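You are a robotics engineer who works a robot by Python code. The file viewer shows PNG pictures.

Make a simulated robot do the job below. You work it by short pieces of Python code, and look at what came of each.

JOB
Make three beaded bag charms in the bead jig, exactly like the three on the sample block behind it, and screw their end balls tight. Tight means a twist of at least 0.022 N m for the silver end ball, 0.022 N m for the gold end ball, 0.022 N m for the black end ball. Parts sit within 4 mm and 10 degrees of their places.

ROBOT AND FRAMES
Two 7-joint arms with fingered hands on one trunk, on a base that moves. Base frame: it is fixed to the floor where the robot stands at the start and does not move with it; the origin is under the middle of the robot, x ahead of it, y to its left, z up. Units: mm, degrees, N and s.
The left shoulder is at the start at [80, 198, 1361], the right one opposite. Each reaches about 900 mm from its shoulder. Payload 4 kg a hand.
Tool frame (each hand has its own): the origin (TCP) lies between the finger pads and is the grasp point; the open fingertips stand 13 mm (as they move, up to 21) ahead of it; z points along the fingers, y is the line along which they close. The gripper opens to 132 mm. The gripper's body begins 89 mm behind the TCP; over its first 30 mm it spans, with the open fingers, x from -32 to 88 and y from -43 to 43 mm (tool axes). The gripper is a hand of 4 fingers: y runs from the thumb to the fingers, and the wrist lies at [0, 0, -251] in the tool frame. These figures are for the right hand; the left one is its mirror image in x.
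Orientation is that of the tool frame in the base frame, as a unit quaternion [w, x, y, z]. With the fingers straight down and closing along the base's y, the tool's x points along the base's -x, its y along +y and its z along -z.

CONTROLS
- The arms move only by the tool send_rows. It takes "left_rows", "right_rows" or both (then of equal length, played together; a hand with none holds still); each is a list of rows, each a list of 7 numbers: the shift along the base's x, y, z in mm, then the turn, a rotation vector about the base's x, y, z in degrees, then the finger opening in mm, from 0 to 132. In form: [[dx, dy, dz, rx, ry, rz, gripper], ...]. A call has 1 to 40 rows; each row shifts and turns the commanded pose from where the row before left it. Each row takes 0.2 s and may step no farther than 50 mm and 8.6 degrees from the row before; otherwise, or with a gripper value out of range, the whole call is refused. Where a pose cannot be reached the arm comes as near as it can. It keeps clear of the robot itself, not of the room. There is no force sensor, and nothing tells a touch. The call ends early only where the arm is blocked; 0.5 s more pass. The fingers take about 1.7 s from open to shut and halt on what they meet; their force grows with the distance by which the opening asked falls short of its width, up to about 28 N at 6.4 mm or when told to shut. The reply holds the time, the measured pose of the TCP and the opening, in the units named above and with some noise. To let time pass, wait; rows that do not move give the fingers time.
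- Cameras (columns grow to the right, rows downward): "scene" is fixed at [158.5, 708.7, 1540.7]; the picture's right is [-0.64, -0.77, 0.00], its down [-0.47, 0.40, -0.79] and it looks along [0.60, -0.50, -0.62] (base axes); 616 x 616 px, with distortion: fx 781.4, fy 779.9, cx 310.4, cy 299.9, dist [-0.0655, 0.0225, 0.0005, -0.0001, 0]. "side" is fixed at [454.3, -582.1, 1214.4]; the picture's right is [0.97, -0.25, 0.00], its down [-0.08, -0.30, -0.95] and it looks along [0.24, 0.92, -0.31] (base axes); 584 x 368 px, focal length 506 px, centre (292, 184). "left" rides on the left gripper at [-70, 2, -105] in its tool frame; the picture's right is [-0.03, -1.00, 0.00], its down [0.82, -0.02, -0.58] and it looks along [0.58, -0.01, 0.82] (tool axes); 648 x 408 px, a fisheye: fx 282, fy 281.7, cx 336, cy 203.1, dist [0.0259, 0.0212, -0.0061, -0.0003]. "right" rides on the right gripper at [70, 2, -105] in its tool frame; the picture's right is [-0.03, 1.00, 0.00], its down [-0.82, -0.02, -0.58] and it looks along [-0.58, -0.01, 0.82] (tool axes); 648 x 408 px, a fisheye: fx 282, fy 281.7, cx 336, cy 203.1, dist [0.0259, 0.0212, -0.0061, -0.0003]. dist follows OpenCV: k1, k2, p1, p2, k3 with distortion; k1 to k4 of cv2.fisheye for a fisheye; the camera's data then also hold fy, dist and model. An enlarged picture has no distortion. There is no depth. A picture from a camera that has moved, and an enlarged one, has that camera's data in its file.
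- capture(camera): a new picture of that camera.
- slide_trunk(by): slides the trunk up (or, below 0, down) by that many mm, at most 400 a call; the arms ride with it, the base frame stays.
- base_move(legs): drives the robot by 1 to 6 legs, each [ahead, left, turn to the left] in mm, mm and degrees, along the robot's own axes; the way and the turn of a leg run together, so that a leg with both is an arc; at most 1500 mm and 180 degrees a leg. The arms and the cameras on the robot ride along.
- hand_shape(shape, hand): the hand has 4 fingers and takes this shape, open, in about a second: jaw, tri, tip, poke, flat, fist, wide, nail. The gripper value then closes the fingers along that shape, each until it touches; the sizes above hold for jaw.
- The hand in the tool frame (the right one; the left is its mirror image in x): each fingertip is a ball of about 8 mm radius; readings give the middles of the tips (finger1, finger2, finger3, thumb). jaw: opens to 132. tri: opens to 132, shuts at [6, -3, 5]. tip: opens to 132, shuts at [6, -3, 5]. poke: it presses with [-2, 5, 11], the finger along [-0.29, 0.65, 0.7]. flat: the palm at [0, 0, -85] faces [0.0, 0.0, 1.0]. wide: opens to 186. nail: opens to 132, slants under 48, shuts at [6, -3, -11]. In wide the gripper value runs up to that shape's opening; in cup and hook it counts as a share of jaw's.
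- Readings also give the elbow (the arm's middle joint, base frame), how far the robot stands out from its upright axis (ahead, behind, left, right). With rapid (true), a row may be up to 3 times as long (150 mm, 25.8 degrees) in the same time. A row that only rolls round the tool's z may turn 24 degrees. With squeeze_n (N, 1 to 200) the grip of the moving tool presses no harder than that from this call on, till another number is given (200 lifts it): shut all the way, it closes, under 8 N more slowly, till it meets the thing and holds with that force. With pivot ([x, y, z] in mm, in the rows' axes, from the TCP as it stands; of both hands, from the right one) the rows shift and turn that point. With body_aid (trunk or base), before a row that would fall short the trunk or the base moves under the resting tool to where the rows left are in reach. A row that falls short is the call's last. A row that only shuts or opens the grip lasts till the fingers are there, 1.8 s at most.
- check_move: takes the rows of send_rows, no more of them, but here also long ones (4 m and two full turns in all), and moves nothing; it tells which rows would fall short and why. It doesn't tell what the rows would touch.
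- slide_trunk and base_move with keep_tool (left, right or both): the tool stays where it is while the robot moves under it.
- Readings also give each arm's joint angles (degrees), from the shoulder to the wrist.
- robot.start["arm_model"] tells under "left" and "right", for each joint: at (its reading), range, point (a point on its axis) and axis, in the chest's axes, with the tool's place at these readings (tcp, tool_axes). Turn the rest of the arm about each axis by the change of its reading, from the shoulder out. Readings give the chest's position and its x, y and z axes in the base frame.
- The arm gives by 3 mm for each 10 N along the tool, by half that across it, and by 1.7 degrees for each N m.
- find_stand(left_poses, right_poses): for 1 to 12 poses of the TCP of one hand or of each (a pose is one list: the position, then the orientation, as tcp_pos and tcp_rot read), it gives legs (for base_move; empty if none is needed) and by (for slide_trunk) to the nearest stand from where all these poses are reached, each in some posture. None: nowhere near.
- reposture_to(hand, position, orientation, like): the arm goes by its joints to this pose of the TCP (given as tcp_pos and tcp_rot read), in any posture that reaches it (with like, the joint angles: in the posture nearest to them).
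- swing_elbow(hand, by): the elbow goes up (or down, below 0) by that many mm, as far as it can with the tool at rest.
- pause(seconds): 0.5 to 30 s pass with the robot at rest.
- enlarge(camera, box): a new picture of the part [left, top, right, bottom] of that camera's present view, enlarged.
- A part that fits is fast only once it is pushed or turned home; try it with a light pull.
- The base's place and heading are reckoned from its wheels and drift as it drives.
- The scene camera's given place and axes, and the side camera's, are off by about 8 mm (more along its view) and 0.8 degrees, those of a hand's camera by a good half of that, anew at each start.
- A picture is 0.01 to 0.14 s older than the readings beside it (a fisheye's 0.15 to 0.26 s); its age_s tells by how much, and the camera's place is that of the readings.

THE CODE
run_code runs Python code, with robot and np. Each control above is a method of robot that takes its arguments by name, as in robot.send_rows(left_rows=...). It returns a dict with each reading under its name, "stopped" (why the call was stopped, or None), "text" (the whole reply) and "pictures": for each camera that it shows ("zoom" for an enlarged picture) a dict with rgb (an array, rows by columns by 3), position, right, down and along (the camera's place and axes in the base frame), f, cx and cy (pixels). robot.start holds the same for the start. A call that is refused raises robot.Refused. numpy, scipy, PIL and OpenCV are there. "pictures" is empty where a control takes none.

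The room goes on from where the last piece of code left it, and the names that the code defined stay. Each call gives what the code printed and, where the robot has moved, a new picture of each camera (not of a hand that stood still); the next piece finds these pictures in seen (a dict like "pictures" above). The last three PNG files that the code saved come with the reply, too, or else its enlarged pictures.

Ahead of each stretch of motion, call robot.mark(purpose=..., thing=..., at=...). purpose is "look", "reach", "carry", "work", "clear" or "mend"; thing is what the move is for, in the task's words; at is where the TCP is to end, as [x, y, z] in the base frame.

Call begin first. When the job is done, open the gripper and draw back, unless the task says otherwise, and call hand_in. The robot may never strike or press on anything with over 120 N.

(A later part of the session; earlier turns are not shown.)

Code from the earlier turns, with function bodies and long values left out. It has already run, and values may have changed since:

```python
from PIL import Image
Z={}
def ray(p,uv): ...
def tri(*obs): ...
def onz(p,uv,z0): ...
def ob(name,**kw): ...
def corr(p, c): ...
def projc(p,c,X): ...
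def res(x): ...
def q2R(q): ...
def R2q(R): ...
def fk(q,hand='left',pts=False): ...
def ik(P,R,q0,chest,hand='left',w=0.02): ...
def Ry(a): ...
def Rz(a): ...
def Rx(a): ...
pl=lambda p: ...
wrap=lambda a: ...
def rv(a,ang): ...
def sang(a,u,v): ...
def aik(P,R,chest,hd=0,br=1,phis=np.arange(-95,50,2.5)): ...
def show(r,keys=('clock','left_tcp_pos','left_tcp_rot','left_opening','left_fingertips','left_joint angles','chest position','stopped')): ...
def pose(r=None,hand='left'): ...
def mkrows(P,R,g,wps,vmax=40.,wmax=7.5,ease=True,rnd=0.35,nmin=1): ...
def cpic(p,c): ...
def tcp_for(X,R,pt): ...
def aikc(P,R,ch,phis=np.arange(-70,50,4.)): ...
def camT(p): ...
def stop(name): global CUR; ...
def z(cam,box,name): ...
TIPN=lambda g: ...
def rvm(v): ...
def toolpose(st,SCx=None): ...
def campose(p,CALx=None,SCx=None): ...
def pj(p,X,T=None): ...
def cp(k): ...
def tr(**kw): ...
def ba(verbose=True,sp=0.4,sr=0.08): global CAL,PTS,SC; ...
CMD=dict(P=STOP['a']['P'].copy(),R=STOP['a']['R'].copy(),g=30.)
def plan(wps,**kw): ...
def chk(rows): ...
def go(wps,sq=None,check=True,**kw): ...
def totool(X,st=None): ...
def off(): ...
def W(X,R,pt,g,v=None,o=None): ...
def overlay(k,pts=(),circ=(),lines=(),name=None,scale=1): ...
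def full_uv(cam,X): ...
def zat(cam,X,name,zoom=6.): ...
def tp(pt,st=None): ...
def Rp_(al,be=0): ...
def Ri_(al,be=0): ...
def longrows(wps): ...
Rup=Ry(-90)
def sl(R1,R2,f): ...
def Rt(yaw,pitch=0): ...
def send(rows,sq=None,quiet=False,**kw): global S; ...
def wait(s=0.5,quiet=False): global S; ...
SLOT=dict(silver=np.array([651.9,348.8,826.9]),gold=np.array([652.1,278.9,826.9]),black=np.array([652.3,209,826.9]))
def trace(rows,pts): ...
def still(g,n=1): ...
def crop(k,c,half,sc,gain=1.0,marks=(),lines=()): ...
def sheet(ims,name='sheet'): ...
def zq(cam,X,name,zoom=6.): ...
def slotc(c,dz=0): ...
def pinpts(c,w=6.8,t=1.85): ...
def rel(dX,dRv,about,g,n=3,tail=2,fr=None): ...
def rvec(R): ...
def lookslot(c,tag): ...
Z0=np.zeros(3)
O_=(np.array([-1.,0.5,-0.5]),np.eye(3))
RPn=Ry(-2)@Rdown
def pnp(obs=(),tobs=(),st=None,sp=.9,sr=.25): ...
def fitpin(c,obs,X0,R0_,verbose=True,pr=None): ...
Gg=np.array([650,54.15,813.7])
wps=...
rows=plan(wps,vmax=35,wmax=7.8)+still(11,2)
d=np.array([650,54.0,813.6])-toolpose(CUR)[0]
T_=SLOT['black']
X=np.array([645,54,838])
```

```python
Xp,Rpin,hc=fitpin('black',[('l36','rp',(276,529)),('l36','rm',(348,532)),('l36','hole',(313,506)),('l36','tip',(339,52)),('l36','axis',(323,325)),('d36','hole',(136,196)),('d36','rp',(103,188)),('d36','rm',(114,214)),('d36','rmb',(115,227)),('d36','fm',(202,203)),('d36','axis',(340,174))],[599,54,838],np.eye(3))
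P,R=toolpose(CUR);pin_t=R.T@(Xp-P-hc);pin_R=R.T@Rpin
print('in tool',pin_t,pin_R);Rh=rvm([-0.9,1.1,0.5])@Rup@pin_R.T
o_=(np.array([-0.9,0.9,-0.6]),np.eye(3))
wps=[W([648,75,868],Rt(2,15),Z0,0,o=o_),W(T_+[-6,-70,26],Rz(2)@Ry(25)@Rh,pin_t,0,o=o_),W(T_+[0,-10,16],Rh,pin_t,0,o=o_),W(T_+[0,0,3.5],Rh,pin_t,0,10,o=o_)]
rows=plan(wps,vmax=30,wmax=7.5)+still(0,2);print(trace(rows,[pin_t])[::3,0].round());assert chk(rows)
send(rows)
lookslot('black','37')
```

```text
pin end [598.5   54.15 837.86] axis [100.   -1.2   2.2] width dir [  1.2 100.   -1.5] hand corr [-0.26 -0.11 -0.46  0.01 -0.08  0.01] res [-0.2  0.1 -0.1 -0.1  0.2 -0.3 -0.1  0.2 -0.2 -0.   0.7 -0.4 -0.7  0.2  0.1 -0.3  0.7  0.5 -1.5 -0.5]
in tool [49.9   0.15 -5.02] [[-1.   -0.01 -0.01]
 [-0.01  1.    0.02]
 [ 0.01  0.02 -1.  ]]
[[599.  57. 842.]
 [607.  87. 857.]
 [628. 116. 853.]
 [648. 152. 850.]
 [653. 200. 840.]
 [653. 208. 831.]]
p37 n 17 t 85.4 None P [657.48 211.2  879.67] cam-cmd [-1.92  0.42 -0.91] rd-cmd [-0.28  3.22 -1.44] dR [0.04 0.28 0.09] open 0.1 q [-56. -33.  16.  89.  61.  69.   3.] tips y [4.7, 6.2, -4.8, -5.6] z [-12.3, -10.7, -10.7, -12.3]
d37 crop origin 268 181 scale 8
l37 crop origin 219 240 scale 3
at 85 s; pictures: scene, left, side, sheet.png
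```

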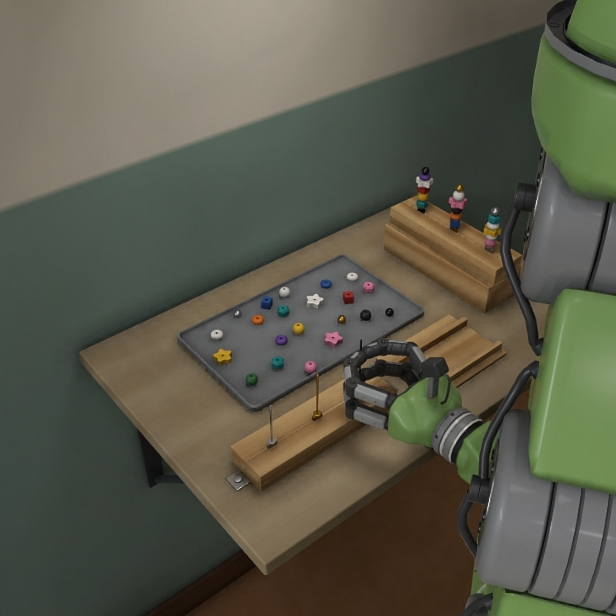

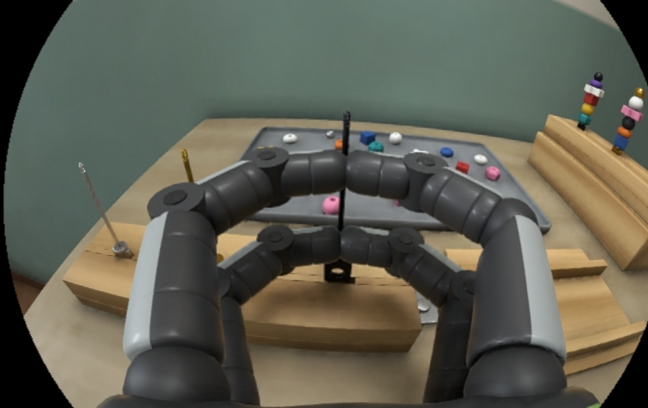

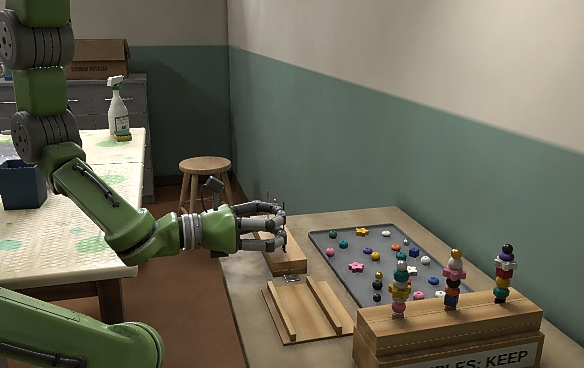

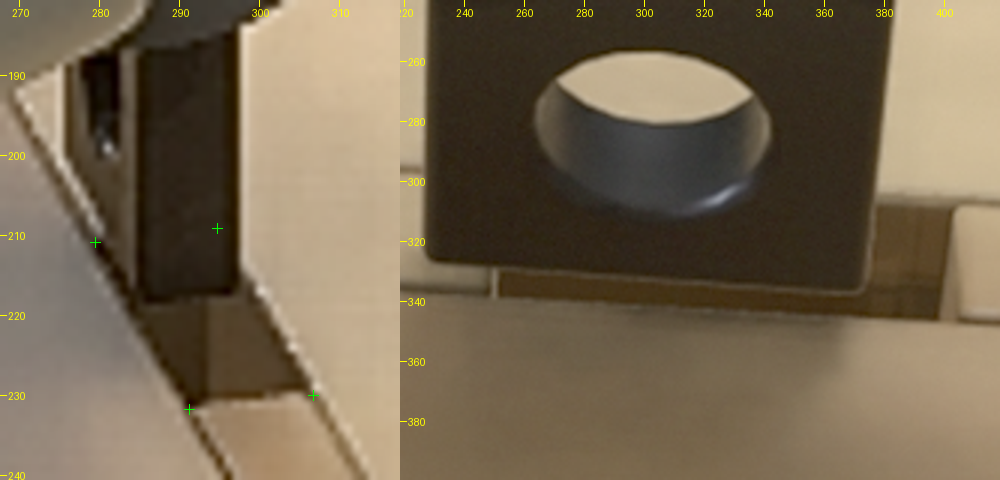

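```python
SLOT['black']=np.array([652.3,209.4,826.9]);T_=SLOT['black'];sc_=slotc('black')
Xp,Rpin,hc=fitpin('black',[('l37',sc_[1],(403,307)),('l37',sc_[2],(403,347)),('l37',sc_[3],(248,339)),('l37','rp',(227,326)),('l37','rm',(374,337.5)),
 ('d37','rm',(285,218.5)),('d37','rmb',(297.5,217)),('d37','rp',(276,200))],T_+[0,0,3],Rup,pr=.7)
print('offset to slot',Xp-T_,rvec(Rup@Rpin.T))
d=T_+[0,0,1.3]-Xp
send([list(d)+[0,0,0,0]]+still(0,2))
lookslot('black','38')
```

```text
pin end [650.88 211.87 829.59] axis [ -0.1  -0.3 100. ] width dir [  1.2 100.    0.3] hand corr [-0.55  1.06 -0.89  0.1   0.08  0.02] res [-0.5  0.4  0.5  0.4 -0.2 -0.2  0.6  0.5 -0.6 -0.9  0.2  0.4 -0.1  0.6 -1.  -0.3]
offset to slot [-1.42  2.47  2.69] [-0.17  0.06  0.68]
p38 n 3 t 86.1 None P [658.87 209.11 879.69] cam-cmd [-2.17  2.   -0.27] rd-cmd [-0.1   2.39  0.74] dR [0.04 0.15 0.15] open 0.1 q [-56. -33.  16.  89.  61.  69.   3.] tips y [4.7, 6.2, -4.8, -5.6] z [-12.3, -10.7, -10.7, -12.3]
d38 crop origin 268 184 scale 8
l38 crop origin 222 240 scale 3
at 86 s; pictures: scene, side, sheet.png
```

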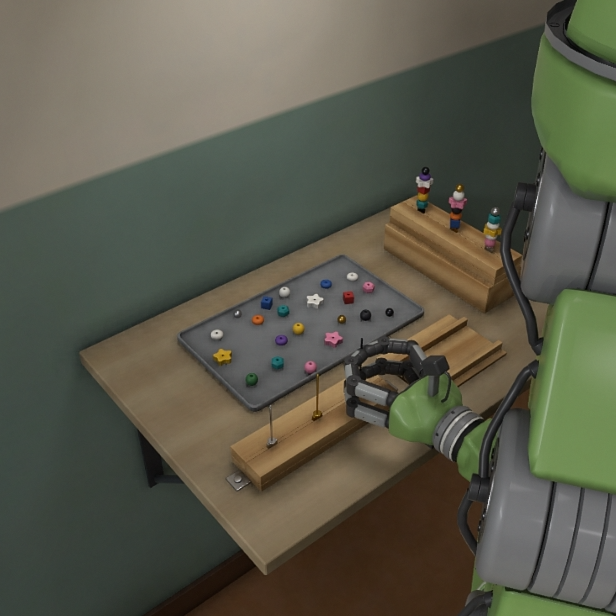

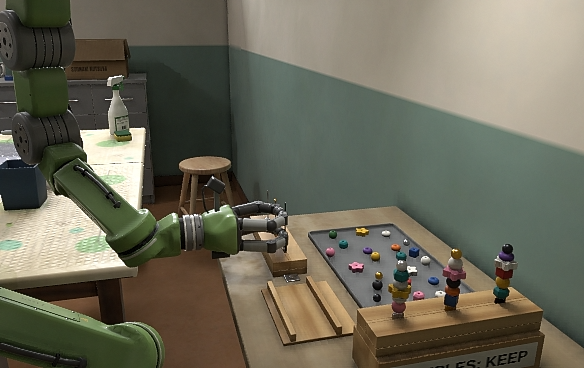

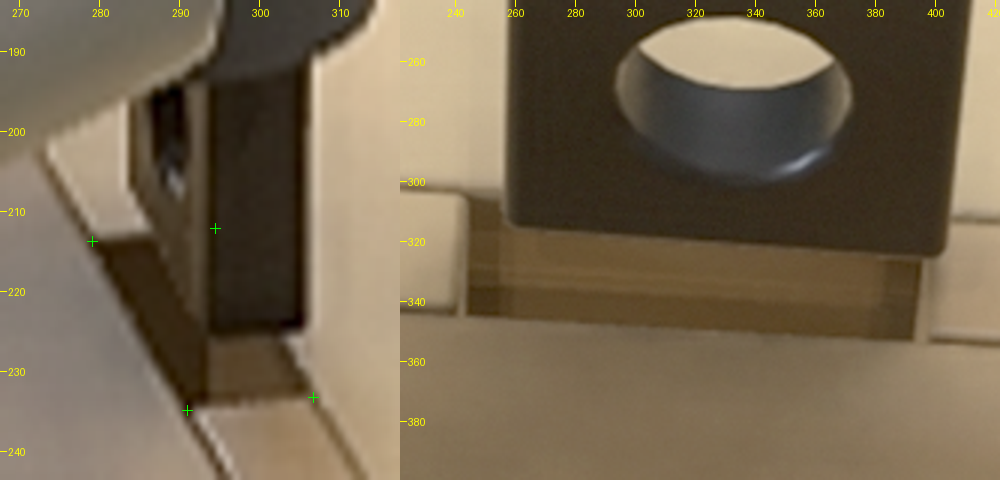

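```python
send([[-0.1,0.65,-1.0,0,0,0,0],[0,0,-1.0,0,0,0,0],[0,0,-1.5,0,0,0,0],[0,0,-2.0,0,0,0,0]]+still(0,2))
lookslot('black','39')
```

```text
p39 n 6 t 87.4 None P [659.06 209.09 874.28] cam-cmd [-2.38  1.23  0.11] rd-cmd [0.7  1.84 0.54] dR [0.05 0.32 0.24] open 0.1 q [-56. -32.  16.  88.  60.  69.   4.] tips y [4.7, 6.2, -4.8, -5.6] z [-12.3, -10.7, -10.7, -12.3]
d39 crop origin 268 184 scale 8
l39 crop origin 225 240 scale 3
at 87 s; pictures: scene, left, side, sheet.png
```

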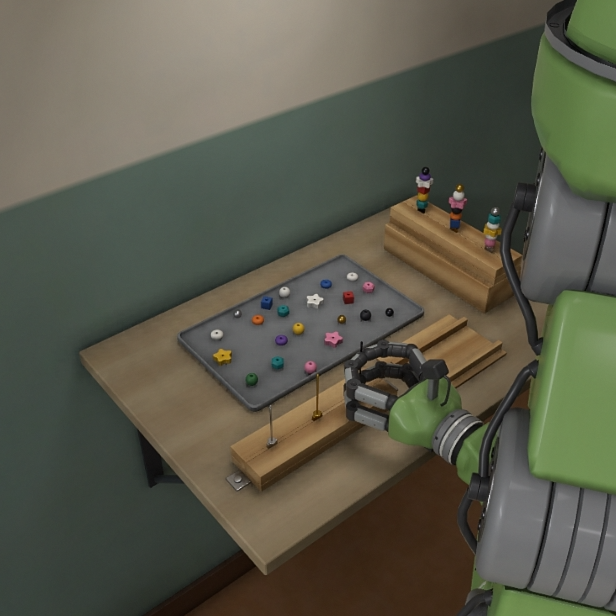

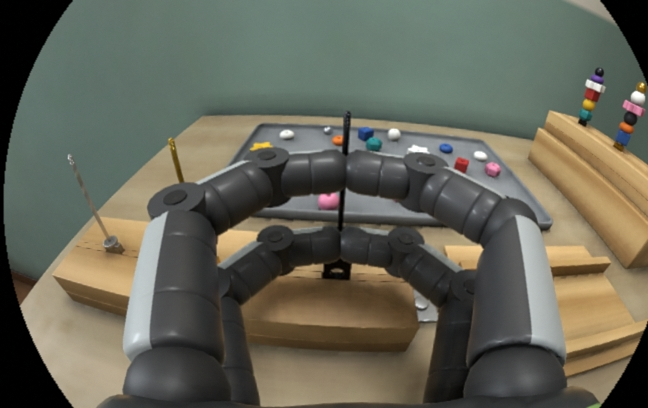

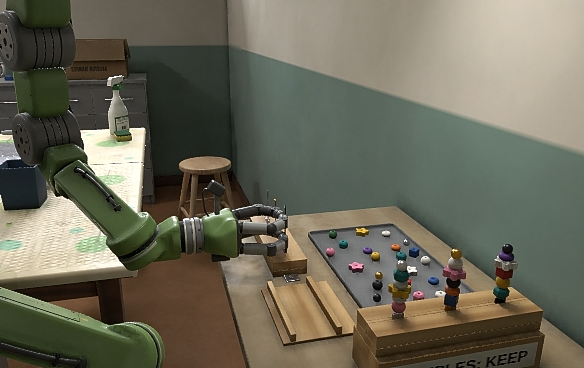

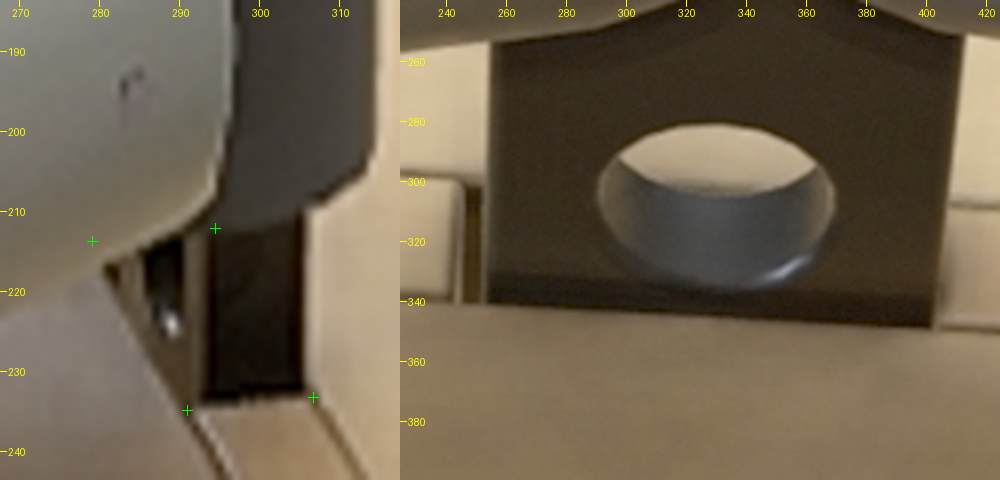

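```python
send([[0,0.05,-d,0,0,0,0] for d in (2.5,4.2,4.3,2.3)]+still(0,1))
robot.mark(purpose='clear',thing='black pin',at=list(CMD['P']-28*CMD['R'][:,2]))
send([[0,0,0,0,0,0,16]],sq=200)
z('scene',[200,295,303,398],'t1');z('scene',[240,262,343,365],'t2');z('scene',[300,255,403,358],'t3');
```

```text
p40 n 5 t 88.5 None P [659.14 208.43 860.66] cam-cmd [-1.22  0.59  0.45] rd-cmd [-0.3   0.74 -0.46] dR [-0.01  0.18  0.09] open 0.1 q [-56. -30.  15.  85.  59.  70.   6.] tips y [4.7, 6.2, -4.8, -5.6] z [-12.3, -10.7, -10.7, -12.3]
p41 n 1 t 89.9 None P [659.39 208.57 859.5 ] cam-cmd [-1.02  1.38 -1.96] rd-cmd [ 0.    0.24 -0.36] dR [0.15 0.19 0.09] open 14.8 q [-56. -30.  15.  85.  59.  70.   6.] tips y [14.5, 14.4, -15.8, -14.2] z [-11.0, -11.1, -10.9, -10.9]
at 90 s; pictures: scene, left, side, t1.png, t2.png, t3.png
```

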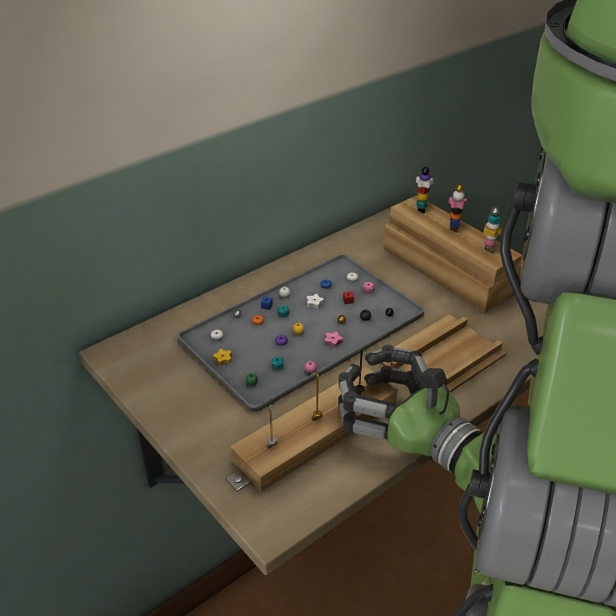

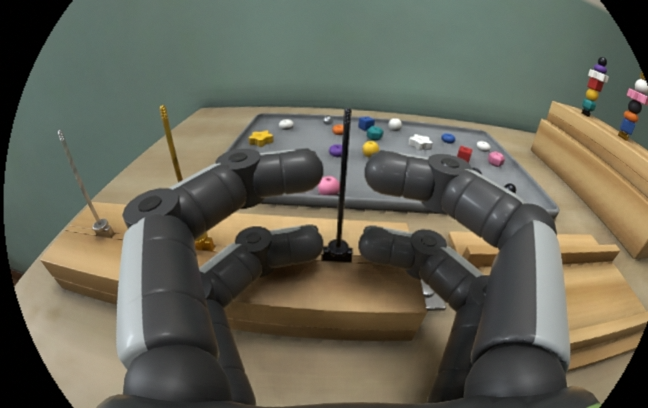

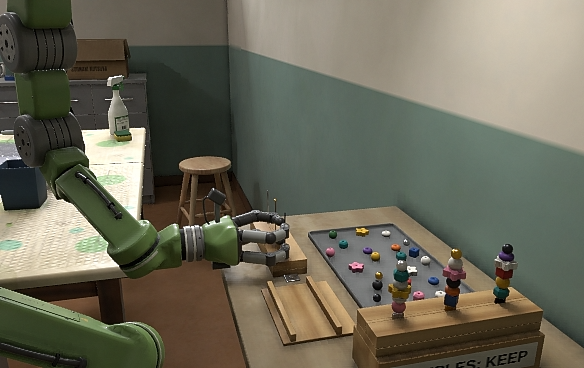

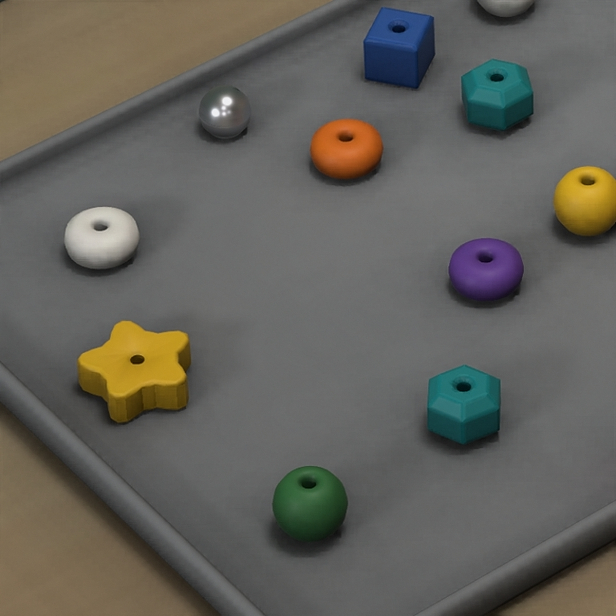

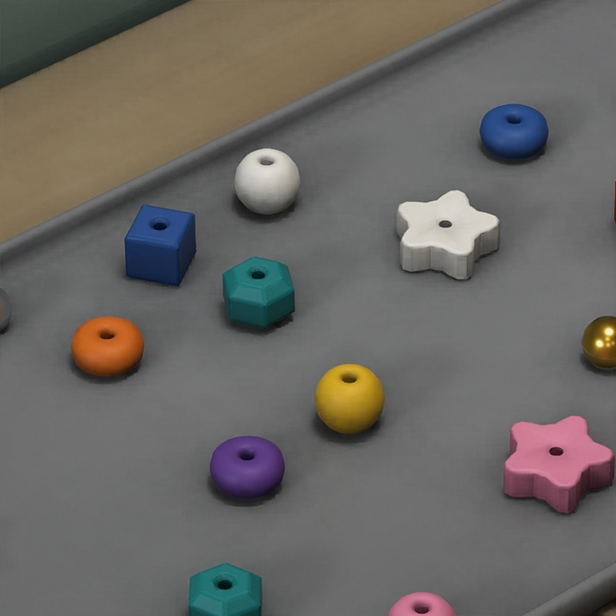

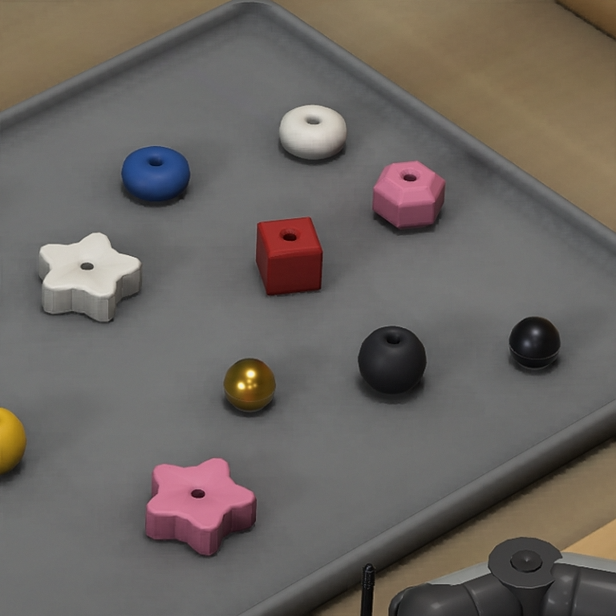

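```python
z('side',[320,220,417,281],'u1');z('side',[360,235,457,296],'u2')
a=zq('side',[712,-105,915],'sa');b=zq('side',[783,-105,918],'sb');c=zq('side',[853,-105,918],'sc')
sheet([Image.fromarray(p['rgb'][:,200:390]) for p in(a,b,c)],'samples')
```

```text
at 90 s; pictures: u1.png, u2.png, samples.png
```

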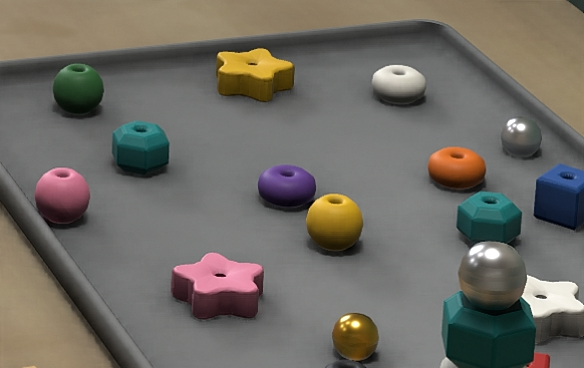

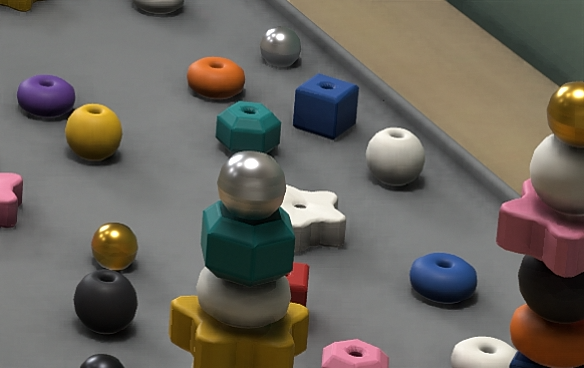

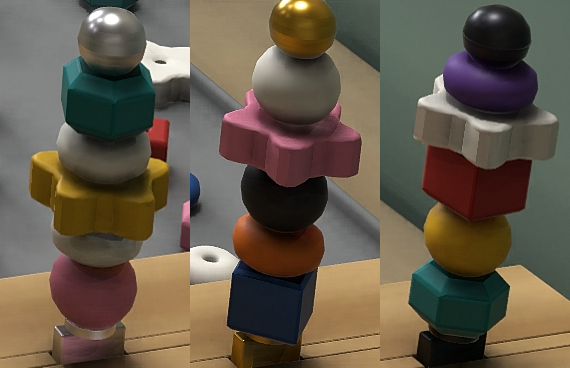

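```python
B={}
D=dict(green=dict(t1=(310,503),u1=(78,89)),teal2=dict(t1=(463,386),u1=(140,129)),ystar=dict(t1=(137,360),u1=(252,64)),wdon1=dict(t1=(102,237),u1=(399,84)),silver=dict(t1=(224,111.5),u1=(521,137)),
 orange=dict(t1=(346.5,149),u1=(457,168)),bcube=dict(t1=(398,28),u2=(326,85)),teal1=dict(t1=(497,77),u1=(489,199)),purple=dict(t1=(486,269),u1=(287,186)),wball=dict(t2=(267,181),u2=(396,156)),
 yball=dict(t2=(349.5,398.5),u1=(335,222)),wstar=dict(t2=(445,224),u1=(541,296)),bdon=dict(t2=(514,131),u2=(443,277)),pstar=dict(t2=(556,451),u1=(220,274)),wdon2=dict(t3=(313,120),u2=(485,349)),
 phex=dict(t3=(409,177),u2=(355,350)),gold=dict(t3=(249.5,384),u1=(356,336)),kball=dict(t3=(392,360),u2=(105,301)),pball=dict(s29=(266.5,159),u1=(63,195)),black=dict(t3=(535,342),d_tray=(264,288)))
for n,o in D.items():
    X,e=tr(**o);B[n]=X;print(n,X,e)
B['red']=onz(cp('t3'),(289,236),B['bcube'][2]);print('red',B['red'])
def size(k,X,px):
    p=Z[k];o,R=campose(p);q=(X-o)@R;return px*q[2]/p['f']/np.sqrt(1+(q[0]/q[2])**2)
print('ball',size('t2',B['yball'],69),size('t1',B['green'],75),'end',size('t3',B['gold'],52),size('t1',B['silver'],52),'donut',size('t1',B['purple'],75),size('t1',B['wdon1'],75),'hex',size('t1',B['teal2'],73))
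def poly(k,n,uvs,m):
    V=np.array([onz(cp(k),uv,B[n][2])-B[n] for uv in uvs]);a=np.degrees(np.arctan2(V[:,1],V[:,0]));ang=np.degrees(np.angle(np.exp(1j*np.radians(a*m)).mean()))/m
    print(n,'r',np.hypot(V[:,0],V[:,1]),'a',a,'vertex dir',ang);return ang
VD={}
VD['bcube']=poly('t2','bcube',[(142,205),(196,212),(180,249),(125,240)],4);VD['red']=poly('t3','red',[(256,220),(311,217),(323,254),(266,258)],4)
VD['ystar']=poly('t1','ystar',[(125,323),(188,334),(184,383),(117,399),(80,362)],5);VD['wstar']=poly('t2','wstar',[(457,193),(498,222),(467,254),(405,247),(400,205)],5);VD['pstar']=poly('t2','pstar',[(578,418),(613,458),(570,487),(506,470),(515,425)],5)
for n,da in(('teal2',0),('teal1',6)):
    o=campose(Z['t1'])[0]-B[n];VD[n]=np.degrees(np.arctan2(o[1],o[0]))+da;print(n,VD[n]%60)
for uv in[(0,162),(330,2)]:print('rim far',onz(cp('t1'),uv,805))
for uv in[(0,372),(250,612)]:print('rim left',onz(cp('t1'),uv,805))
for uv in[(250,612),(616,407)]:print('rim near',onz(cp('t3'),uv,805))
for uv in[(290,12),(616,250)]:print('rim right',onz(cp('t3'),uv,805))
```

```text
green [771.4  292.31 810.63] [0.1, 0.1]
teal2 [775.73 245.87 816.03] [0.0, 0.0]
ystar [834.12 296.14 811.41] [0.0, 0.0]
wdon1 [878.6  276.15 807.88] [0.0, 0.0]
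silver [898.17 226.64 808.36] [0.1, 0.1]
orange [868.35 211.14 807.76] [0.1, 0.1]
bcube [888.85 179.69 817.22] [0.1, 0.1]
teal1 [859.01 171.63 816.4 ] [0.3, 0.3]
purple [811.59 211.73 807.89] [0.0, 0.0]
wball [892.73 142.74 810.75] [0.1, 0.1]
yball [813.23 179.38 810.73] [0.1, 0.1]
wstar [849.82 119.37 811.67] [0.1, 0.1]
bdon [871.68  78.02 808.13] [0.1, 0.1]
pstar [766.54 154.01 811.83] [0.1, 0.1]
wdon2 [858.94  34.69 812.16] [0.1, 0.1]
phex [821.66  35.43 816.4 ] [0.3, 0.3]
gold [791.76 115.43 808.69] [0.1, 0.1]
kball [774.7   83.86 810.83] [0.1, 0.1]
pball [740.3  216.62 810.73] [0.2, 0.2]
black [759.    50.1  809.09] [0.0, 0.0]
red [821.59  76.46 817.22]
ball 16.605143894259367 16.72354938181997 end 12.740857672766275 12.80530122763106 donut 17.82167304627193 17.84029192242176 hex 16.658934127858135
bcube r [ 9.3  10.49 10.98 10.13] a [ -9.54 -98.74 171.44  86.69] vertex dir -7.549977187266123
red r [10.39  9.77 10.98 10.83] a [  11.99  -76.26 -170.58  106.35] vertex dir 12.87394315340722
ystar r [13.26 14.25 13.83 13.59 13.12] a [ -22.19  -90.37 -163.22  126.05   53.94] vertex dir -19.15321597947842
wstar r [12.84 13.42 13.32 13.75 13.54] a [ -53.53 -126.26  165.04   94.08   17.25] vertex dir 19.310913265218172
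pstar r [13.09 13.72 13.22 13.8  13.27] a [ -64.52 -139.96  153.96   80.89    6.66] vertex dir 7.411187846146038
teal2 23.68833952149123
teal1 29.013217154315385
rim far [920.39 278.23 805.  ]
rim far [920.67 177.99 805.  ]
rim left [856.78 319.58 805.  ]
rim left [757.1  319.31 805.  ]
rim near [732.75 166.61 805.  ]
rim near [731.76  48.41 805.  ]
rim right [906.75   0.14 805.  ]
rim right [776.03   4.69 805.  ]
at 90 s; pictures: none, as the robot has not moved
```

```python
FLOOR=803.2
KIND=dict(green='ball',pball='ball',yball='ball',wball='ball',kball='ball',wdon1='don',wdon2='don',orange='don',purple='don',bdon='don',ystar='star',wstar='star',pstar='star',teal1='hex',teal2='hex',phex='hex',bcube='cube',red='cube',silver='end',gold='end',black='end')
HT=dict(ball=15.4,don=9.3,star=8.4,hex=13.,cube=14.,end=12.);RAD=dict(ball=8.35,don=8.9,star=13.6,hex=9.6,cube=10.3,end=6.4);WID=dict(ball=16.7,don=17.8,star=23,hex=16.7,cube=14.7,end=12.8)
def sdf(n,Pn):
    k=KIND[n];c=np.r_[B[n][:2],FLOOR+HT[k]/2];d=Pn-c;rr=np.hypot(d[:,0],d[:,1])
    if k in('ball','end'):return np.linalg.norm(d,axis=1)-RAD[k]
    rd={'don':4.6,'hex':2.5}.get(k,.5)
    q=np.stack([rr-RAD[k]+rd,np.abs(d[:,2])-HT[k]/2+rd],1)
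    return np.linalg.norm(np.maximum(q,0),axis=1)+np.minimum(q.max(1),0)-rd
def handpts(g,gi,sx):
    out=[]
    for x,gs in((sx*18,[g,g-8]),(-sx*18,np.linspace(gi,g,4))):
        for gg in gs:
            for s in(1,-1):
                T=np.array([x,s*(gg/2+7.8),-11]);Dd=np.array([x,s*(gg/2+27.8),-20.5]);Pp=np.array([x,s*(gg/2+42),-44])
                for f in np.linspace(0,1,5): out.append(np.r_[T+(Dd-T)*f,8.2+2.3*(f==1)])
                for f in(.33,.66): out.append(np.r_[Dd+(Pp-Dd)*f,10])
                out.append(np.r_[T+[4,-s*3,6.5],2]);out.append(np.r_[T+[-4,-s*3,6.5],2])
    return np.array(out)
def clearance(n,yaw,sx,present,g=None,dz=0):
    g=g or WID[KIND[n]]+8;H=handpts(g,-3,sx);R=Rt(yaw);Pn=np.r_[B[n][:2],FLOOR+8+dz]+(H[:,:3]-[sx*18,0,-11])@R.T
    c=[(float((sdf(m,Pn)-H[:,3]).min()),m) for m in present if m!=n]
    for ax,v in((0,732),(0,920.5),(1,319.4),(1,3)):
        c.append((float((np.hypot(Pn[:,ax]-v,np.maximum(Pn[:,2]-803.8,0))-3-H[:,3]).min()),'rim'))
    return min(c)
def yaws(n):
    k=KIND[n]
    if k=='cube':return [(VD[n]+45)%90+90*i for i in range(4)]
    if k=='hex':return [(VD[n]+30-90)%60+60*i for i in range(6)]
    if k=='star':return [(VD[n]-90)%36+36*i for i in range(10)]
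    return list(range(0,360,10))
ORDER=['pball','wdon1','ystar','wdon2','teal2','silver','bcube','orange','kball','pstar','wball','gold','teal1','yball','red','wstar','purple','black']
def survey(order):
    pres=list(B)
    for n in order:
        s=''
        for sx,nm in((-1,'near'),(1,'far')):
            L_=[(y,*clearance(n,y,sx,pres)) for y in yaws(n)]
            ok=[(round(y),round(c)) for y,c,_ in L_ if c>1.5]
            s+=' %s %s'%(nm,ok if ok else 'none best %s'%(max(L_,key=lambda a:a[1]),))
            break
        print(n,s);pres.remove(n)
survey(ORDER)
```

```text
pball  near none best (0, -0.6111799517054513, 'rim')
wdon1  near [(100, 2)]
ystar  near [(71, 2), (107, 6)]
wdon2  near none best (190, 0.47301649969322845, 'rim')
teal2  near none best (np.float64(203.68833952149123), -0.714332066975194, 'green')
silver  near none best (320, -0.8073922871360661, 'orange')
bcube  near none best (np.float64(217.4500228127339), -3.760568977647554, 'rim')
orange  near [(200, 2), (210, 2), (230, 2), (240, 3), (250, 3), (260, 4), (270, 2), (280, 4), (290, 5)]
kball  near none best (300, -0.9970957388537744, 'rim')
pstar  near none best (np.float64(277.41118784614605), -1.2550697674063684, 'rim')
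wball  near none best (180, -0.6777255801835702, 'rim')
gold  near [(0, 9), (10, 3), (260, 3), (310, 3), (320, 5), (330, 6), (340, 8), (350, 11)]
teal1  near [(209, 6)]
yball  near [(40, 3), (50, 7), (60, 2), (90, 4), (100, 8), (110, 11), (120, 12), (130, 9), (140, 6), (150, 2), (330, 2)]
red  near none best (np.float64(327.8739431534072), -1.4000000000000448, 'wstar')
wstar  near [(1, 6), (181, 2), (253, 12), (289, 21), (325, 25)]
purple  near [(0, 21), (10, 27), (20, 23), (30, 19), (40, 17), (50, 17), (60, 18), (70, 20), (80, 24), (90, 29), (100, 29), (110, 31), (120, 34), (130, 38), (140, 43), (150, 46), (160, 50), (170, 44), (180, 38), (190, 33), (200, 30), (210, 29), (220, 29), (230, 23), (240, 19), (250, 18), (260, 21), (270, 27), (280, 24), (290, 20), (300, 18), (310, 17), (320, 17), (330, 19), (340, 19), (350, 18)]
black  near [(150, 2), (160, 3), (170, 4), (180, 6), (190, 5), (230, 2)]
at 90 s; pictures: none, as the robot has not moved
```

```python
for zz in(803,804,805,806,807):print(zz,onz(cp('t1'),(125,494),zz)[1].round(1),onz(cp('u1'),(200,44),zz)[1].round(1),'| near',onz(cp('t3'),(433,512),zz)[0].round(1),onz(cp('u1'),(85,272),zz)[0].round(1),onz(cp('la_jigR'),(200,249),zz)[0].round(1))
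sheet([crop('u1',(70,240),(45,70),4,1.3),crop('lb_slot',(375,95),(45,45),5,1.3)])
def handpts(g,gi,sx):
    out=[]
    for x,gs in((sx*18,[g,g-7]),(-sx*18,np.linspace(gi,g,4))):
        for gg in gs:
            for s in(1,-1):
                T=np.array([x,s*(gg/2+7.8),-11]);Dd=np.array([x,s*(gg/2+27.8),-20.5]);Pp=np.array([x,s*(gg/2+42),-44])
                for f in np.linspace(0,1,5): out.append(np.r_[T+(Dd-T)*f,7.9+2.4*(f==1)])
                for f in(.33,.66): out.append(np.r_[Dd+(Pp-Dd)*f,9.5])
                out.append(np.r_[T+[4.5,-s*2,7.3],1]);out.append(np.r_[T+[-4.5,-s*2,7.3],1])
    return np.array(out)
RIMZ=803.6
def cmat(n,yaw,sx,tilt,dz,g=None):
    g=g or WID[KIND[n]]+7;H=handpts(g,-3,sx);R=Rt(yaw,tilt*sx);Pn=np.r_[B[n][:2],FLOOR+8.3+dz]+(H[:,:3]-[sx*18,0,-11])@R.T
    c={m:float((sdf(m,Pn)-H[:,3]).min()) for m in B if m!=n}
    c['rim']=min(float((np.hypot(Pn[:,ax]-v,np.maximum(Pn[:,2]-RIMZ,0))-2.6-H[:,3]).min()) for ax,v in((0,732),(0,920.5),(1,319.4),(1,2)))
    return c
CM={}
for n in ORDER:
    for y in yaws(n):
        CM[n,round(y),0]=cmat(n,y,-1,0,1.5 if KIND[n] in('cube','hex') else 0)
        if KIND[n] in('ball','cube','hex') : CM[n,round(y),30]=cmat(n,y,1,30,2)
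def opts(n,pres,tilt,thr=1.5):
    return [(k[1],round(min(c[m] for m in c if m in pres or m=='rim'),1)) for k,c in CM.items() if k[0]==n and k[2]==tilt and min(c[m] for m in c if m in pres or m=='rim')>thr]
pres=list(B)
for n in ORDER:
    print(n,'V',opts(n,pres,0)[:14],'T',[o for o in opts(n,pres,30) if o[0]<=150 or o[0]>=320]);pres.remove(n)
```

```text
803 318.8 335.5 | near 733.2 735.4 728.9
804 319.3 333.2 | near 732.4 734.8 729.0
805 319.8 331.0 | near 731.6 734.1 729.0
806 320.3 328.7 | near 730.8 733.4 729.1
807 320.9 326.5 | near 730.0 732.7 729.1
u1 crop origin 25 170 scale 4
lb_slot crop origin 330 50 scale 5
pball V [] T [(0, 2.4), (70, 1.6), (80, 2.0), (90, 2.1), (100, 2.0)]
wdon1 V [(100, 2.0)] T []
ystar V [(71, 3.1), (107, 6.8)] T []
wdon2 V [(190, 2.4)] T []
teal2 V [] T [(24, 4.1), (84, 5.6), (144, 8.6), (324, 9.8)]
silver V [] T []
bcube V [] T []
orange V [(200, 3.4), (210, 2.8), (220, 2.8), (230, 3.4), (240, 4.5), (250, 4.6), (260, 4.3), (270, 3.1), (280, 4.6), (290, 6.0)] T []
kball V [] T [(10, 4.8), (20, 5.1), (30, 5.8), (40, 6.5), (50, 7.0), (60, 2.6), (120, 4.9)]
pstar V [] T []
wball V [] T [(0, 11.3), (10, 5.5), (70, 2.5), (80, 2.0), (140, 4.0), (150, 5.6), (330, 2.3), (340, 7.2), (350, 12.6)]
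gold V [(0, 9.7), (10, 3.4), (260, 3.5), (270, 1.7), (280, 1.9), (310, 3.6), (320, 6.2), (330, 7.0), (340, 8.8), (350, 12.0)] T []
teal1 V [(149, 2.3), (209, 8.9)] T [(29, 8.1), (329, 5.7)]
yball V [(40, 3.9), (50, 7.4), (60, 2.6), (90, 4.0), (100, 8.2), (110, 11.4), (120, 12.3), (130, 9.3), (140, 6.0), (150, 2.2), (330, 2.2)] T [(30, 1.7), (40, 4.6), (50, 7.0), (60, 9.4), (70, 9.4), (80, 9.4), (90, 9.4), (100, 9.4), (110, 9.4), (120, 9.4), (130, 8.6), (140, 5.9), (150, 3.4), (320, 5.8), (330, 2.0)]
red V [] T [(58, 12.5)]
wstar V [(1, 6.3), (181, 2.1), (253, 13.1), (289, 22.0), (325, 24.9)] T []
purple V [(0, 22.3), (10, 28.1), (20, 23.5), (30, 20.3), (40, 18.5), (50, 18.1), (60, 19.0), (70, 21.3), (80, 25.1), (90, 30.2), (100, 30.7), (110, 32.4), (120, 35.1), (130, 38.9)] T []
black V [(140, 2.3), (150, 3.5), (160, 4.5), (170, 5.1), (180, 7.4), (190, 4.9), (230, 2.8), (240, 2.1)] T []
at 90 s; pictures: sheet.png
```

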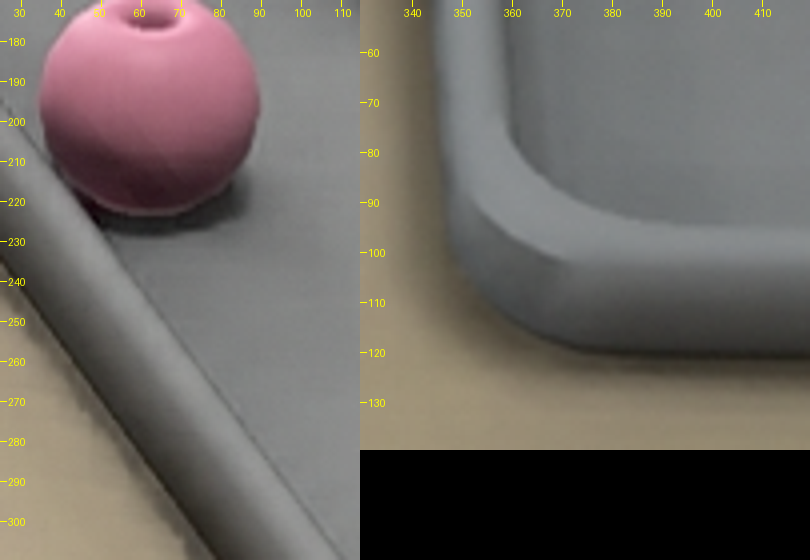

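```python
def cmat(n,yaw,sx,tilt,dz,g=None):
    g=g or WID[KIND[n]]+7;H=handpts(g,-3,sx);R=Rt(yaw,tilt*sx);Pn=np.r_[B[n][:2],FLOOR+8.3+dz]+(H[:,:3]-[sx*18,0,-11])@R.T
    c={m:float((sdf(m,Pn)-H[:,3]).min()) for m in B if m!=n}
    c['rim']=min(float((np.hypot(Pn[:,ax]-v,np.maximum(Pn[:,2]-803.5,0))-3-H[:,3]).min()) for ax,v in((0,729.5),(0,921.5),(1,320.5),(1,0.5)))
    return c
def yaws(n):
    k=KIND[n]
    if k=='cube':return [(VD[n]+45)%90+90*i for i in range(4)]
    if k=='hex':return [(VD[n]+30-90)%60+60*i for i in range(6)]
    if k=='star':return [(VD[n]-90)%36+36*i for i in range(10)]
    return list(range(0,360,5))
CM={}
for n in ORDER:
    for y in yaws(n):
        CM[n,round(y),0]=cmat(n,y,-1,0,2.5 if KIND[n] in('cube','hex') else 0)
        if KIND[n] in('ball','cube','hex') and (y<=130 or y>=325): CM[n,round(y),30]=cmat(n,y,1,30,3 if KIND[n]!='ball' else 2)
def bestopt(n,pres,tilts=(0,30)):
    o=[(min(min(c[m] for m in c if m in pres),c['rim']+1)-(1.0 if k[2] else 0),k) for k,c in CM.items() if k[0]==n and k[2] in tilts]
    return max(o)
from functools import lru_cache
for tilts in((0,),(0,30)):
  for ts,tk,w1,w2 in[('teal2','teal1','wdon1','wdon2'),('teal1','teal2','wdon1','wdon2'),('teal2','teal1','wdon2','wdon1')]:
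    SEQ=[['pball',w1,'ystar',w2,ts,'silver'],['bcube','orange','kball','pstar','wball','gold'],[tk,'yball','red','wstar','purple','black']]
    @lru_cache(None)
    def dp(s):
        if s==(6,6,6):return 0.,()
        pres=set(B)-{n for q,i in zip(SEQ,s) for n in q[:i]};out=[]
        for j in range(3):
            if s[j]<6:
                c,k=bestopt(SEQ[j][s[j]],pres,tilts);t=list(s);t[j]+=1;v,p=dp(tuple(t));out.append((v+np.exp(-c/1.5),((k,round(c,1)),)+p))
        return min(out)
    v,p=dp((0,0,0));print(tilts,round(v,2),' '.join('%s/%d/%d:%.1f'%(*k,c) for k,c in p))
```

```text
(0,) 4.56 pball/0/0:3.3 wdon1/105/0:2.7 ystar/107/0:6.8 wdon2/185/0:3.1 teal2/204/0:1.2 silver/325/0:0.5 bcube/217/0:-0.6 orange/285/0:6.4 kball/300/0:2.0 teal1/209/0:1.4 yball/145/0:4.2 pstar/241/0:5.2 wball/275/0:1.3 gold/350/0:14.5 red/328/0:1.6 wstar/325/0:24.9 purple/160/0:50.9 black/180/0:8.9
(0,) 5.07 pball/0/0:3.3 teal2/204/0:1.2 wdon1/105/0:2.7 ystar/107/0:6.8 wdon2/185/0:3.1 yball/105/0:-0.6 teal1/329/0:2.7 bcube/37/0:-0.6 orange/75/0:5.9 kball/300/0:2.0 pstar/241/0:5.2 wball/275/0:1.3 gold/350/0:14.5 red/328/0:1.6 silver/0/0:14.8 wstar/325/0:24.9 purple/160/0:50.9 black/180/0:8.9
(0,) 5.49 pball/0/0:3.3 wdon2/185/0:3.1 ystar/35/0:-0.1 wdon1/0/0:5.7 teal2/204/0:1.2 silver/325/0:0.5 bcube/217/0:-0.6 orange/285/0:6.4 kball/300/0:2.0 teal1/209/0:1.4 yball/145/0:4.2 pstar/241/0:5.2 wball/275/0:1.3 gold/350/0:14.5 red/328/0:1.6 wstar/325/0:24.9 purple/160/0:50.9 black/180/0:8.9
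(0, 30) 0.55 pball/0/30:3.8 teal1/29/30:3.9 wdon1/105/0:2.7 bcube/127/30:5.9 yball/75/30:8.4 orange/75/0:5.9 kball/50/30:6.0 pstar/241/0:5.2 wball/10/30:15.2 gold/350/0:14.5 ystar/107/0:6.8 wdon2/185/0:3.1 red/58/30:12.4 wstar/325/0:24.9 purple/115/0:28.6 black/180/0:8.9 teal2/144/0:14.8 silver/0/0:14.8
(0, 30) 0.56 pball/0/30:3.8 wdon1/105/0:2.7 ystar/107/0:6.8 wdon2/185/0:3.1 teal1/29/30:3.9 bcube/127/30:5.9 teal2/84/30:6.9 yball/75/30:8.4 orange/75/0:5.9 kball/50/30:6.0 pstar/241/0:5.2 silver/0/0:14.8 wball/10/30:15.2 gold/350/0:14.5 red/58/30:12.4 wstar/325/0:24.9 purple/160/0:50.9 black/180/0:8.9
(0, 30) 1.47 pball/0/30:3.8 teal1/29/30:3.9 bcube/127/30:5.9 wdon2/185/0:3.1 yball/75/30:8.4 ystar/35/0:-0.1 orange/75/0:5.9 kball/50/30:6.0 pstar/241/0:5.2 wball/10/30:15.2 gold/350/0:14.5 red/58/30:12.4 wstar/325/0:24.9 purple/115/0:28.6 black/180/0:8.9 wdon1/40/0:6.3 teal2/144/0:14.8 silver/0/0:14.8
at 90 s; pictures: none, as the robot has not moved
```

```python
p=robot.start['pictures']['right'];print('wall foot',onz(p,(340,193),0),onz(p,(250,196),0))
P,R=toolpose('p34')
def ontool(k,uv,ax,val,st):
    P,R=toolpose(st);o,d=ray(cp(k),uv);o=R.T@(o-P);d=R.T@d;return o+d*(val-o[ax])/d[ax]
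for uv in[(282,182),(291,303),(352,176),(271,163)]:print('box',ontool('d34b',uv,1,-13,'p34'))
for nm,k,uv,xx in[('PIP+y near','s19',(275,309),-28),('DIP+y near','s19',(249,171),-28),('PIP-y near','s19',(613,0),-28)]:print(nm,ontool(k,uv,0,xx,'p19'))
PIN=dict(silver=np.array([651.95,348.5,895.0]),gold=np.array([651.93,278.56,901.98]))
PIN['black']=tr(t3=(369,565),**{(zq('side',[652,209,890],'dk') and 'dk'):(0,0)})[0]
sheet([crop('dk',pj(Z['dk'],[652,209,898]),(40,40),5,1.5)])
```

```text
wall foot [971.33 -56.38   0.  ] [ 976.2 -496.5    0. ]
box [  50.39  -13.   -137.03]
box [  49.58  -13.   -107.24]
box [  34.25  -13.   -136.35]
box [  52.7   -13.   -141.92]
PIP+y near [-28.    48.09 -44.6 ]
DIP+y near [-28.    27.59 -18.38]
PIP-y near [-28.   -50.42 -40.03]
dk crop origin 252 120 scale 5
at 90 s; pictures: sheet.png
```

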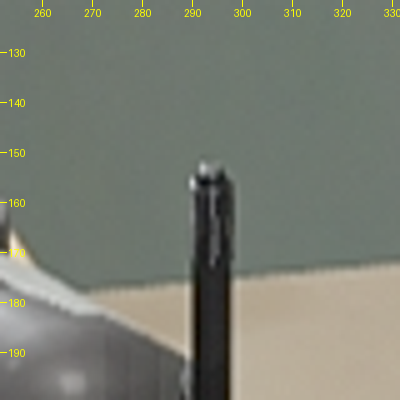

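```python
PIN['black']=tr(t3=(369,565),dk=(293.5,152.5))[0];print(PIN)
STACK=dict(silver=836.,gold=836.,black=836.);PRES=set(B)
NN=np.array([-18.,0,-11]);FN=np.array([18.,0,-11])
def handsph(g):
    o=[]
    for x in(-18,18):
        for s in(1,-1):
            T=np.array([x,s*(g/2+7.8),-11]);Dd=np.array([x,s*(g/2+27.8),-20.5]);Pp=np.array([x,s*(g/2*.7+48),-44]);M_=np.array([x,s*35,-90])
            for f in np.linspace(0,1,4): o.append(np.r_[T+(Dd-T)*f,7.9+2.4*(f==1)])
            for f in(.33,.66,1): o.append(np.r_[Dd+(Pp-Dd)*f,9.5+2*(f==1)])
            for f in(.25,.5,.75): o.append(np.r_[Pp+(M_-Pp)*f,11])
    for x in(-18,18):
        for y in(-28,0,28):
            for zz in(-103,-125): o.append([x,y,zz,18])
    for y in(-8,8):
        for zz in(-113,-123,-133): o.append([45,y,zz,9])
    o+=[[-74,2,-112,20],[-55,0,-135,12],[0,0,-160,36],[0,0,-195,40],[0,0,-250,60]]
    return np.array(o,float)
def boxd(Pn,lo,hi):
    q=np.maximum(np.array(lo)-Pn,Pn-np.array(hi));return np.linalg.norm(np.maximum(q,0),axis=1)+np.minimum(q.max(1),0)
def cyld(Pn,c,r_,top):
    q=np.stack([np.hypot(*(Pn[:,:2]-c[:2]).T)-r_,Pn[:,2]-top],1);return np.linalg.norm(np.maximum(q,0),axis=1)+np.minimum(q.max(1),0)
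def clear_at(P,R,g,skip=(),held=None):
    H=handsph(g)
    if held is not None:H=np.r_[H,[held]]
    Pn=P+H[:,:3]@R.T;r_=H[:,3];c=[]
    for k in PIN:
        if k+'pin' not in skip: c.append(((cyld(Pn,PIN[k],2,PIN[k][2])-r_).min(),k+'pin'));c.append(((cyld(Pn,PIN[k],13.6 if STACK[k]>840 else 7,STACK[k])-r_).min(),k+'stack'))
    c.append(((boxd(Pn,[622,168,700],[682,388,827])-r_).min(),'jig'));c.append(((boxd(Pn,[674,-145,700],[895,-67,878])-r_).min(),'block'));c.append(((boxd(Pn,[700,-120,700],[870,-90,960])-r_).min(),'samples'))
    c.append(((975-Pn[:,0]-r_).min(),'wall'));c.append(((boxd(Pn,[592,-22,700],[695,130,817])-r_).min(),'rack'))
    for m in PRES:
        if m not in skip:c.append(((sdf(m,Pn)-r_).min(),m))
    return min(c)
def clear_rows(rows,skip=(),held=None):
    P,R=CMD['P']+OFFP,CMD['R'].copy();out=[]
    for i,r_ in enumerate(rows):
        for f in(.5,.5):
            P=P+np.array(r_[:3])*f;R=rvm(np.array(r_[3:6])*f)@R;out.append((*clear_at(P,R,r_[6],skip,held),i))
    m=min(out);return round(float(m[0]),1),m[1],m[2]
OFFP=np.array([-0.9,0.7,-0.5]);OO=(OFFP,np.eye(3))
def gz(n,tilt): return FLOOR+8+({'ball':.6,'don':0,'star':0.1,'hex':2,'cube':2.5,'end':0}[KIND[n]] if not tilt else {'ball':2.3,'hex':3,'cube':3.2}[KIND[n]])
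CURB={}
def setb(n,yaw,pair='near',tilt=0):
    pt=NN if pair=='near' else FN
    CURB.update(n=n,yaw=yaw,pt=pt,tilt=tilt,R=Rt(yaw,tilt),g=WID[KIND[n]]+7,X=np.r_[B[n][:2],gz(n,tilt)])
    return CURB
def lookbead(tag,zoom=4.5):
    n=CURB['n'];top=np.r_[B[n][:2],FLOOR+HT[KIND[n]]]
    zq('left',(top+tp(CURB['pt']))/2,'l'+tag,zoom);k='l'+tag;c=(pj(Z[k],top)+pj(Z[k],tp(CURB['pt'])))/2
    sheet([crop(k,c,(180,180),2,1.2,marks=[top,tp(CURB['pt'])])]);print('predicted top hole',pj(Z[k],top))
b=setb('pball',0)
wps=[(CMD['P']-30*CMD['R'][:,2]+[0,0,4],CMD['R'],16,16),W([618,210,925],Rt(3,68),Z0,18,o=OO),W([690,214,945],Rt(0,22),Z0,22,o=OO),W(b['X']+[0,0,70],b['R'],b['pt'],b['g'],o=OO),W(b['X']+[0,0,20],b['R'],b['pt'],b['g'],20,o=OO)]
rows=plan(wps,vmax=35,wmax=7.8)+still(b['g'],2);print(len(rows),clear_rows(rows,skip=('blackpin',)),clear_rows(rows[0:1]),[clear_at(CMD['P']+OFFP+np.sum(np.array(rows)[:i,:3],0),trace(rows[:i],[[1,0,0],[0,1,0],[0,0,1]])[-1].T-(CMD['P']+np.sum(np.array(rows)[:i,:3],0))[:,None],18) for i in(3,5,7,9,11,13)])
assert chk(rows)
```

```text
{'silver': array([651.95, 348.5 , 895.  ]), 'gold': array([651.93, 278.56, 901.98]), 'black': array([652.29, 208.33, 900.48])}
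20 (4.4, 'jig', 0) (3.7, 'blackstack', 0) [(np.float64(19.422903351953032), 'jig'), (np.float64(39.73553620944817), 'blackpin'), (np.float64(34.10563167763639), 'blackpin'), (np.float64(28.282637150575063), 'blackpin'), (np.float64(37.41097666001398), 'blackpin'), (np.float64(28.78480803066398), 'blackpin')]
at 90 s; pictures: scene, side
```

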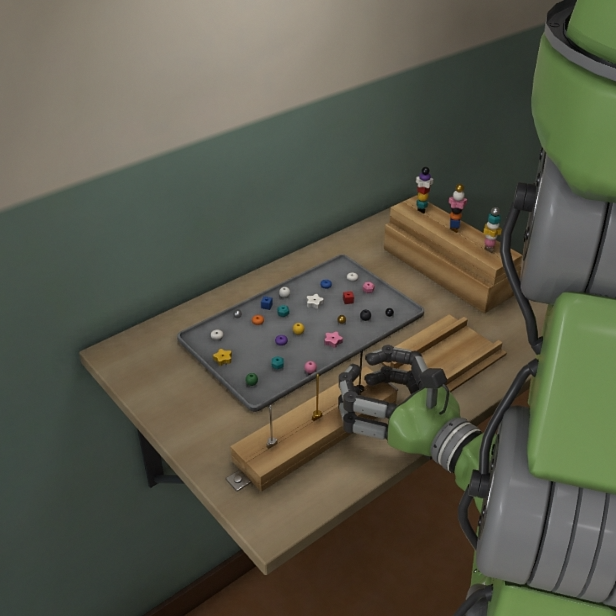

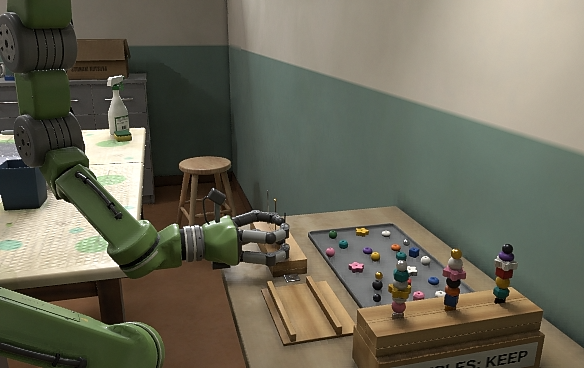

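```python
print(clear_rows(rows))
robot.mark(purpose='reach',thing='pink ball bead',at=list(tcp_for(b['X'],b['R'],b['pt'])))
send(rows);lookbead('42')
```

```text
(3.7, 'blackstack', 0)
p42 n 20 t 94.8 None P [721.38 216.87 821.36] cam-cmd [-2.53  1.21 -0.48] rd-cmd [-1.1   0.68  0.6 ] dR [ 0.06  0.02 -0.02] open 22.6 q [ -18.   -6.   51.   54.  137.  123. -115.] tips y [19.5, 18.8, -19.2, -19.2] z [-11.1, -11.5, -11.0, -11.6]
l42 crop origin 142 163 scale 2
predicted top hole [322.03 304.19]
at 95 s; pictures: scene, left, side, sheet.png
```

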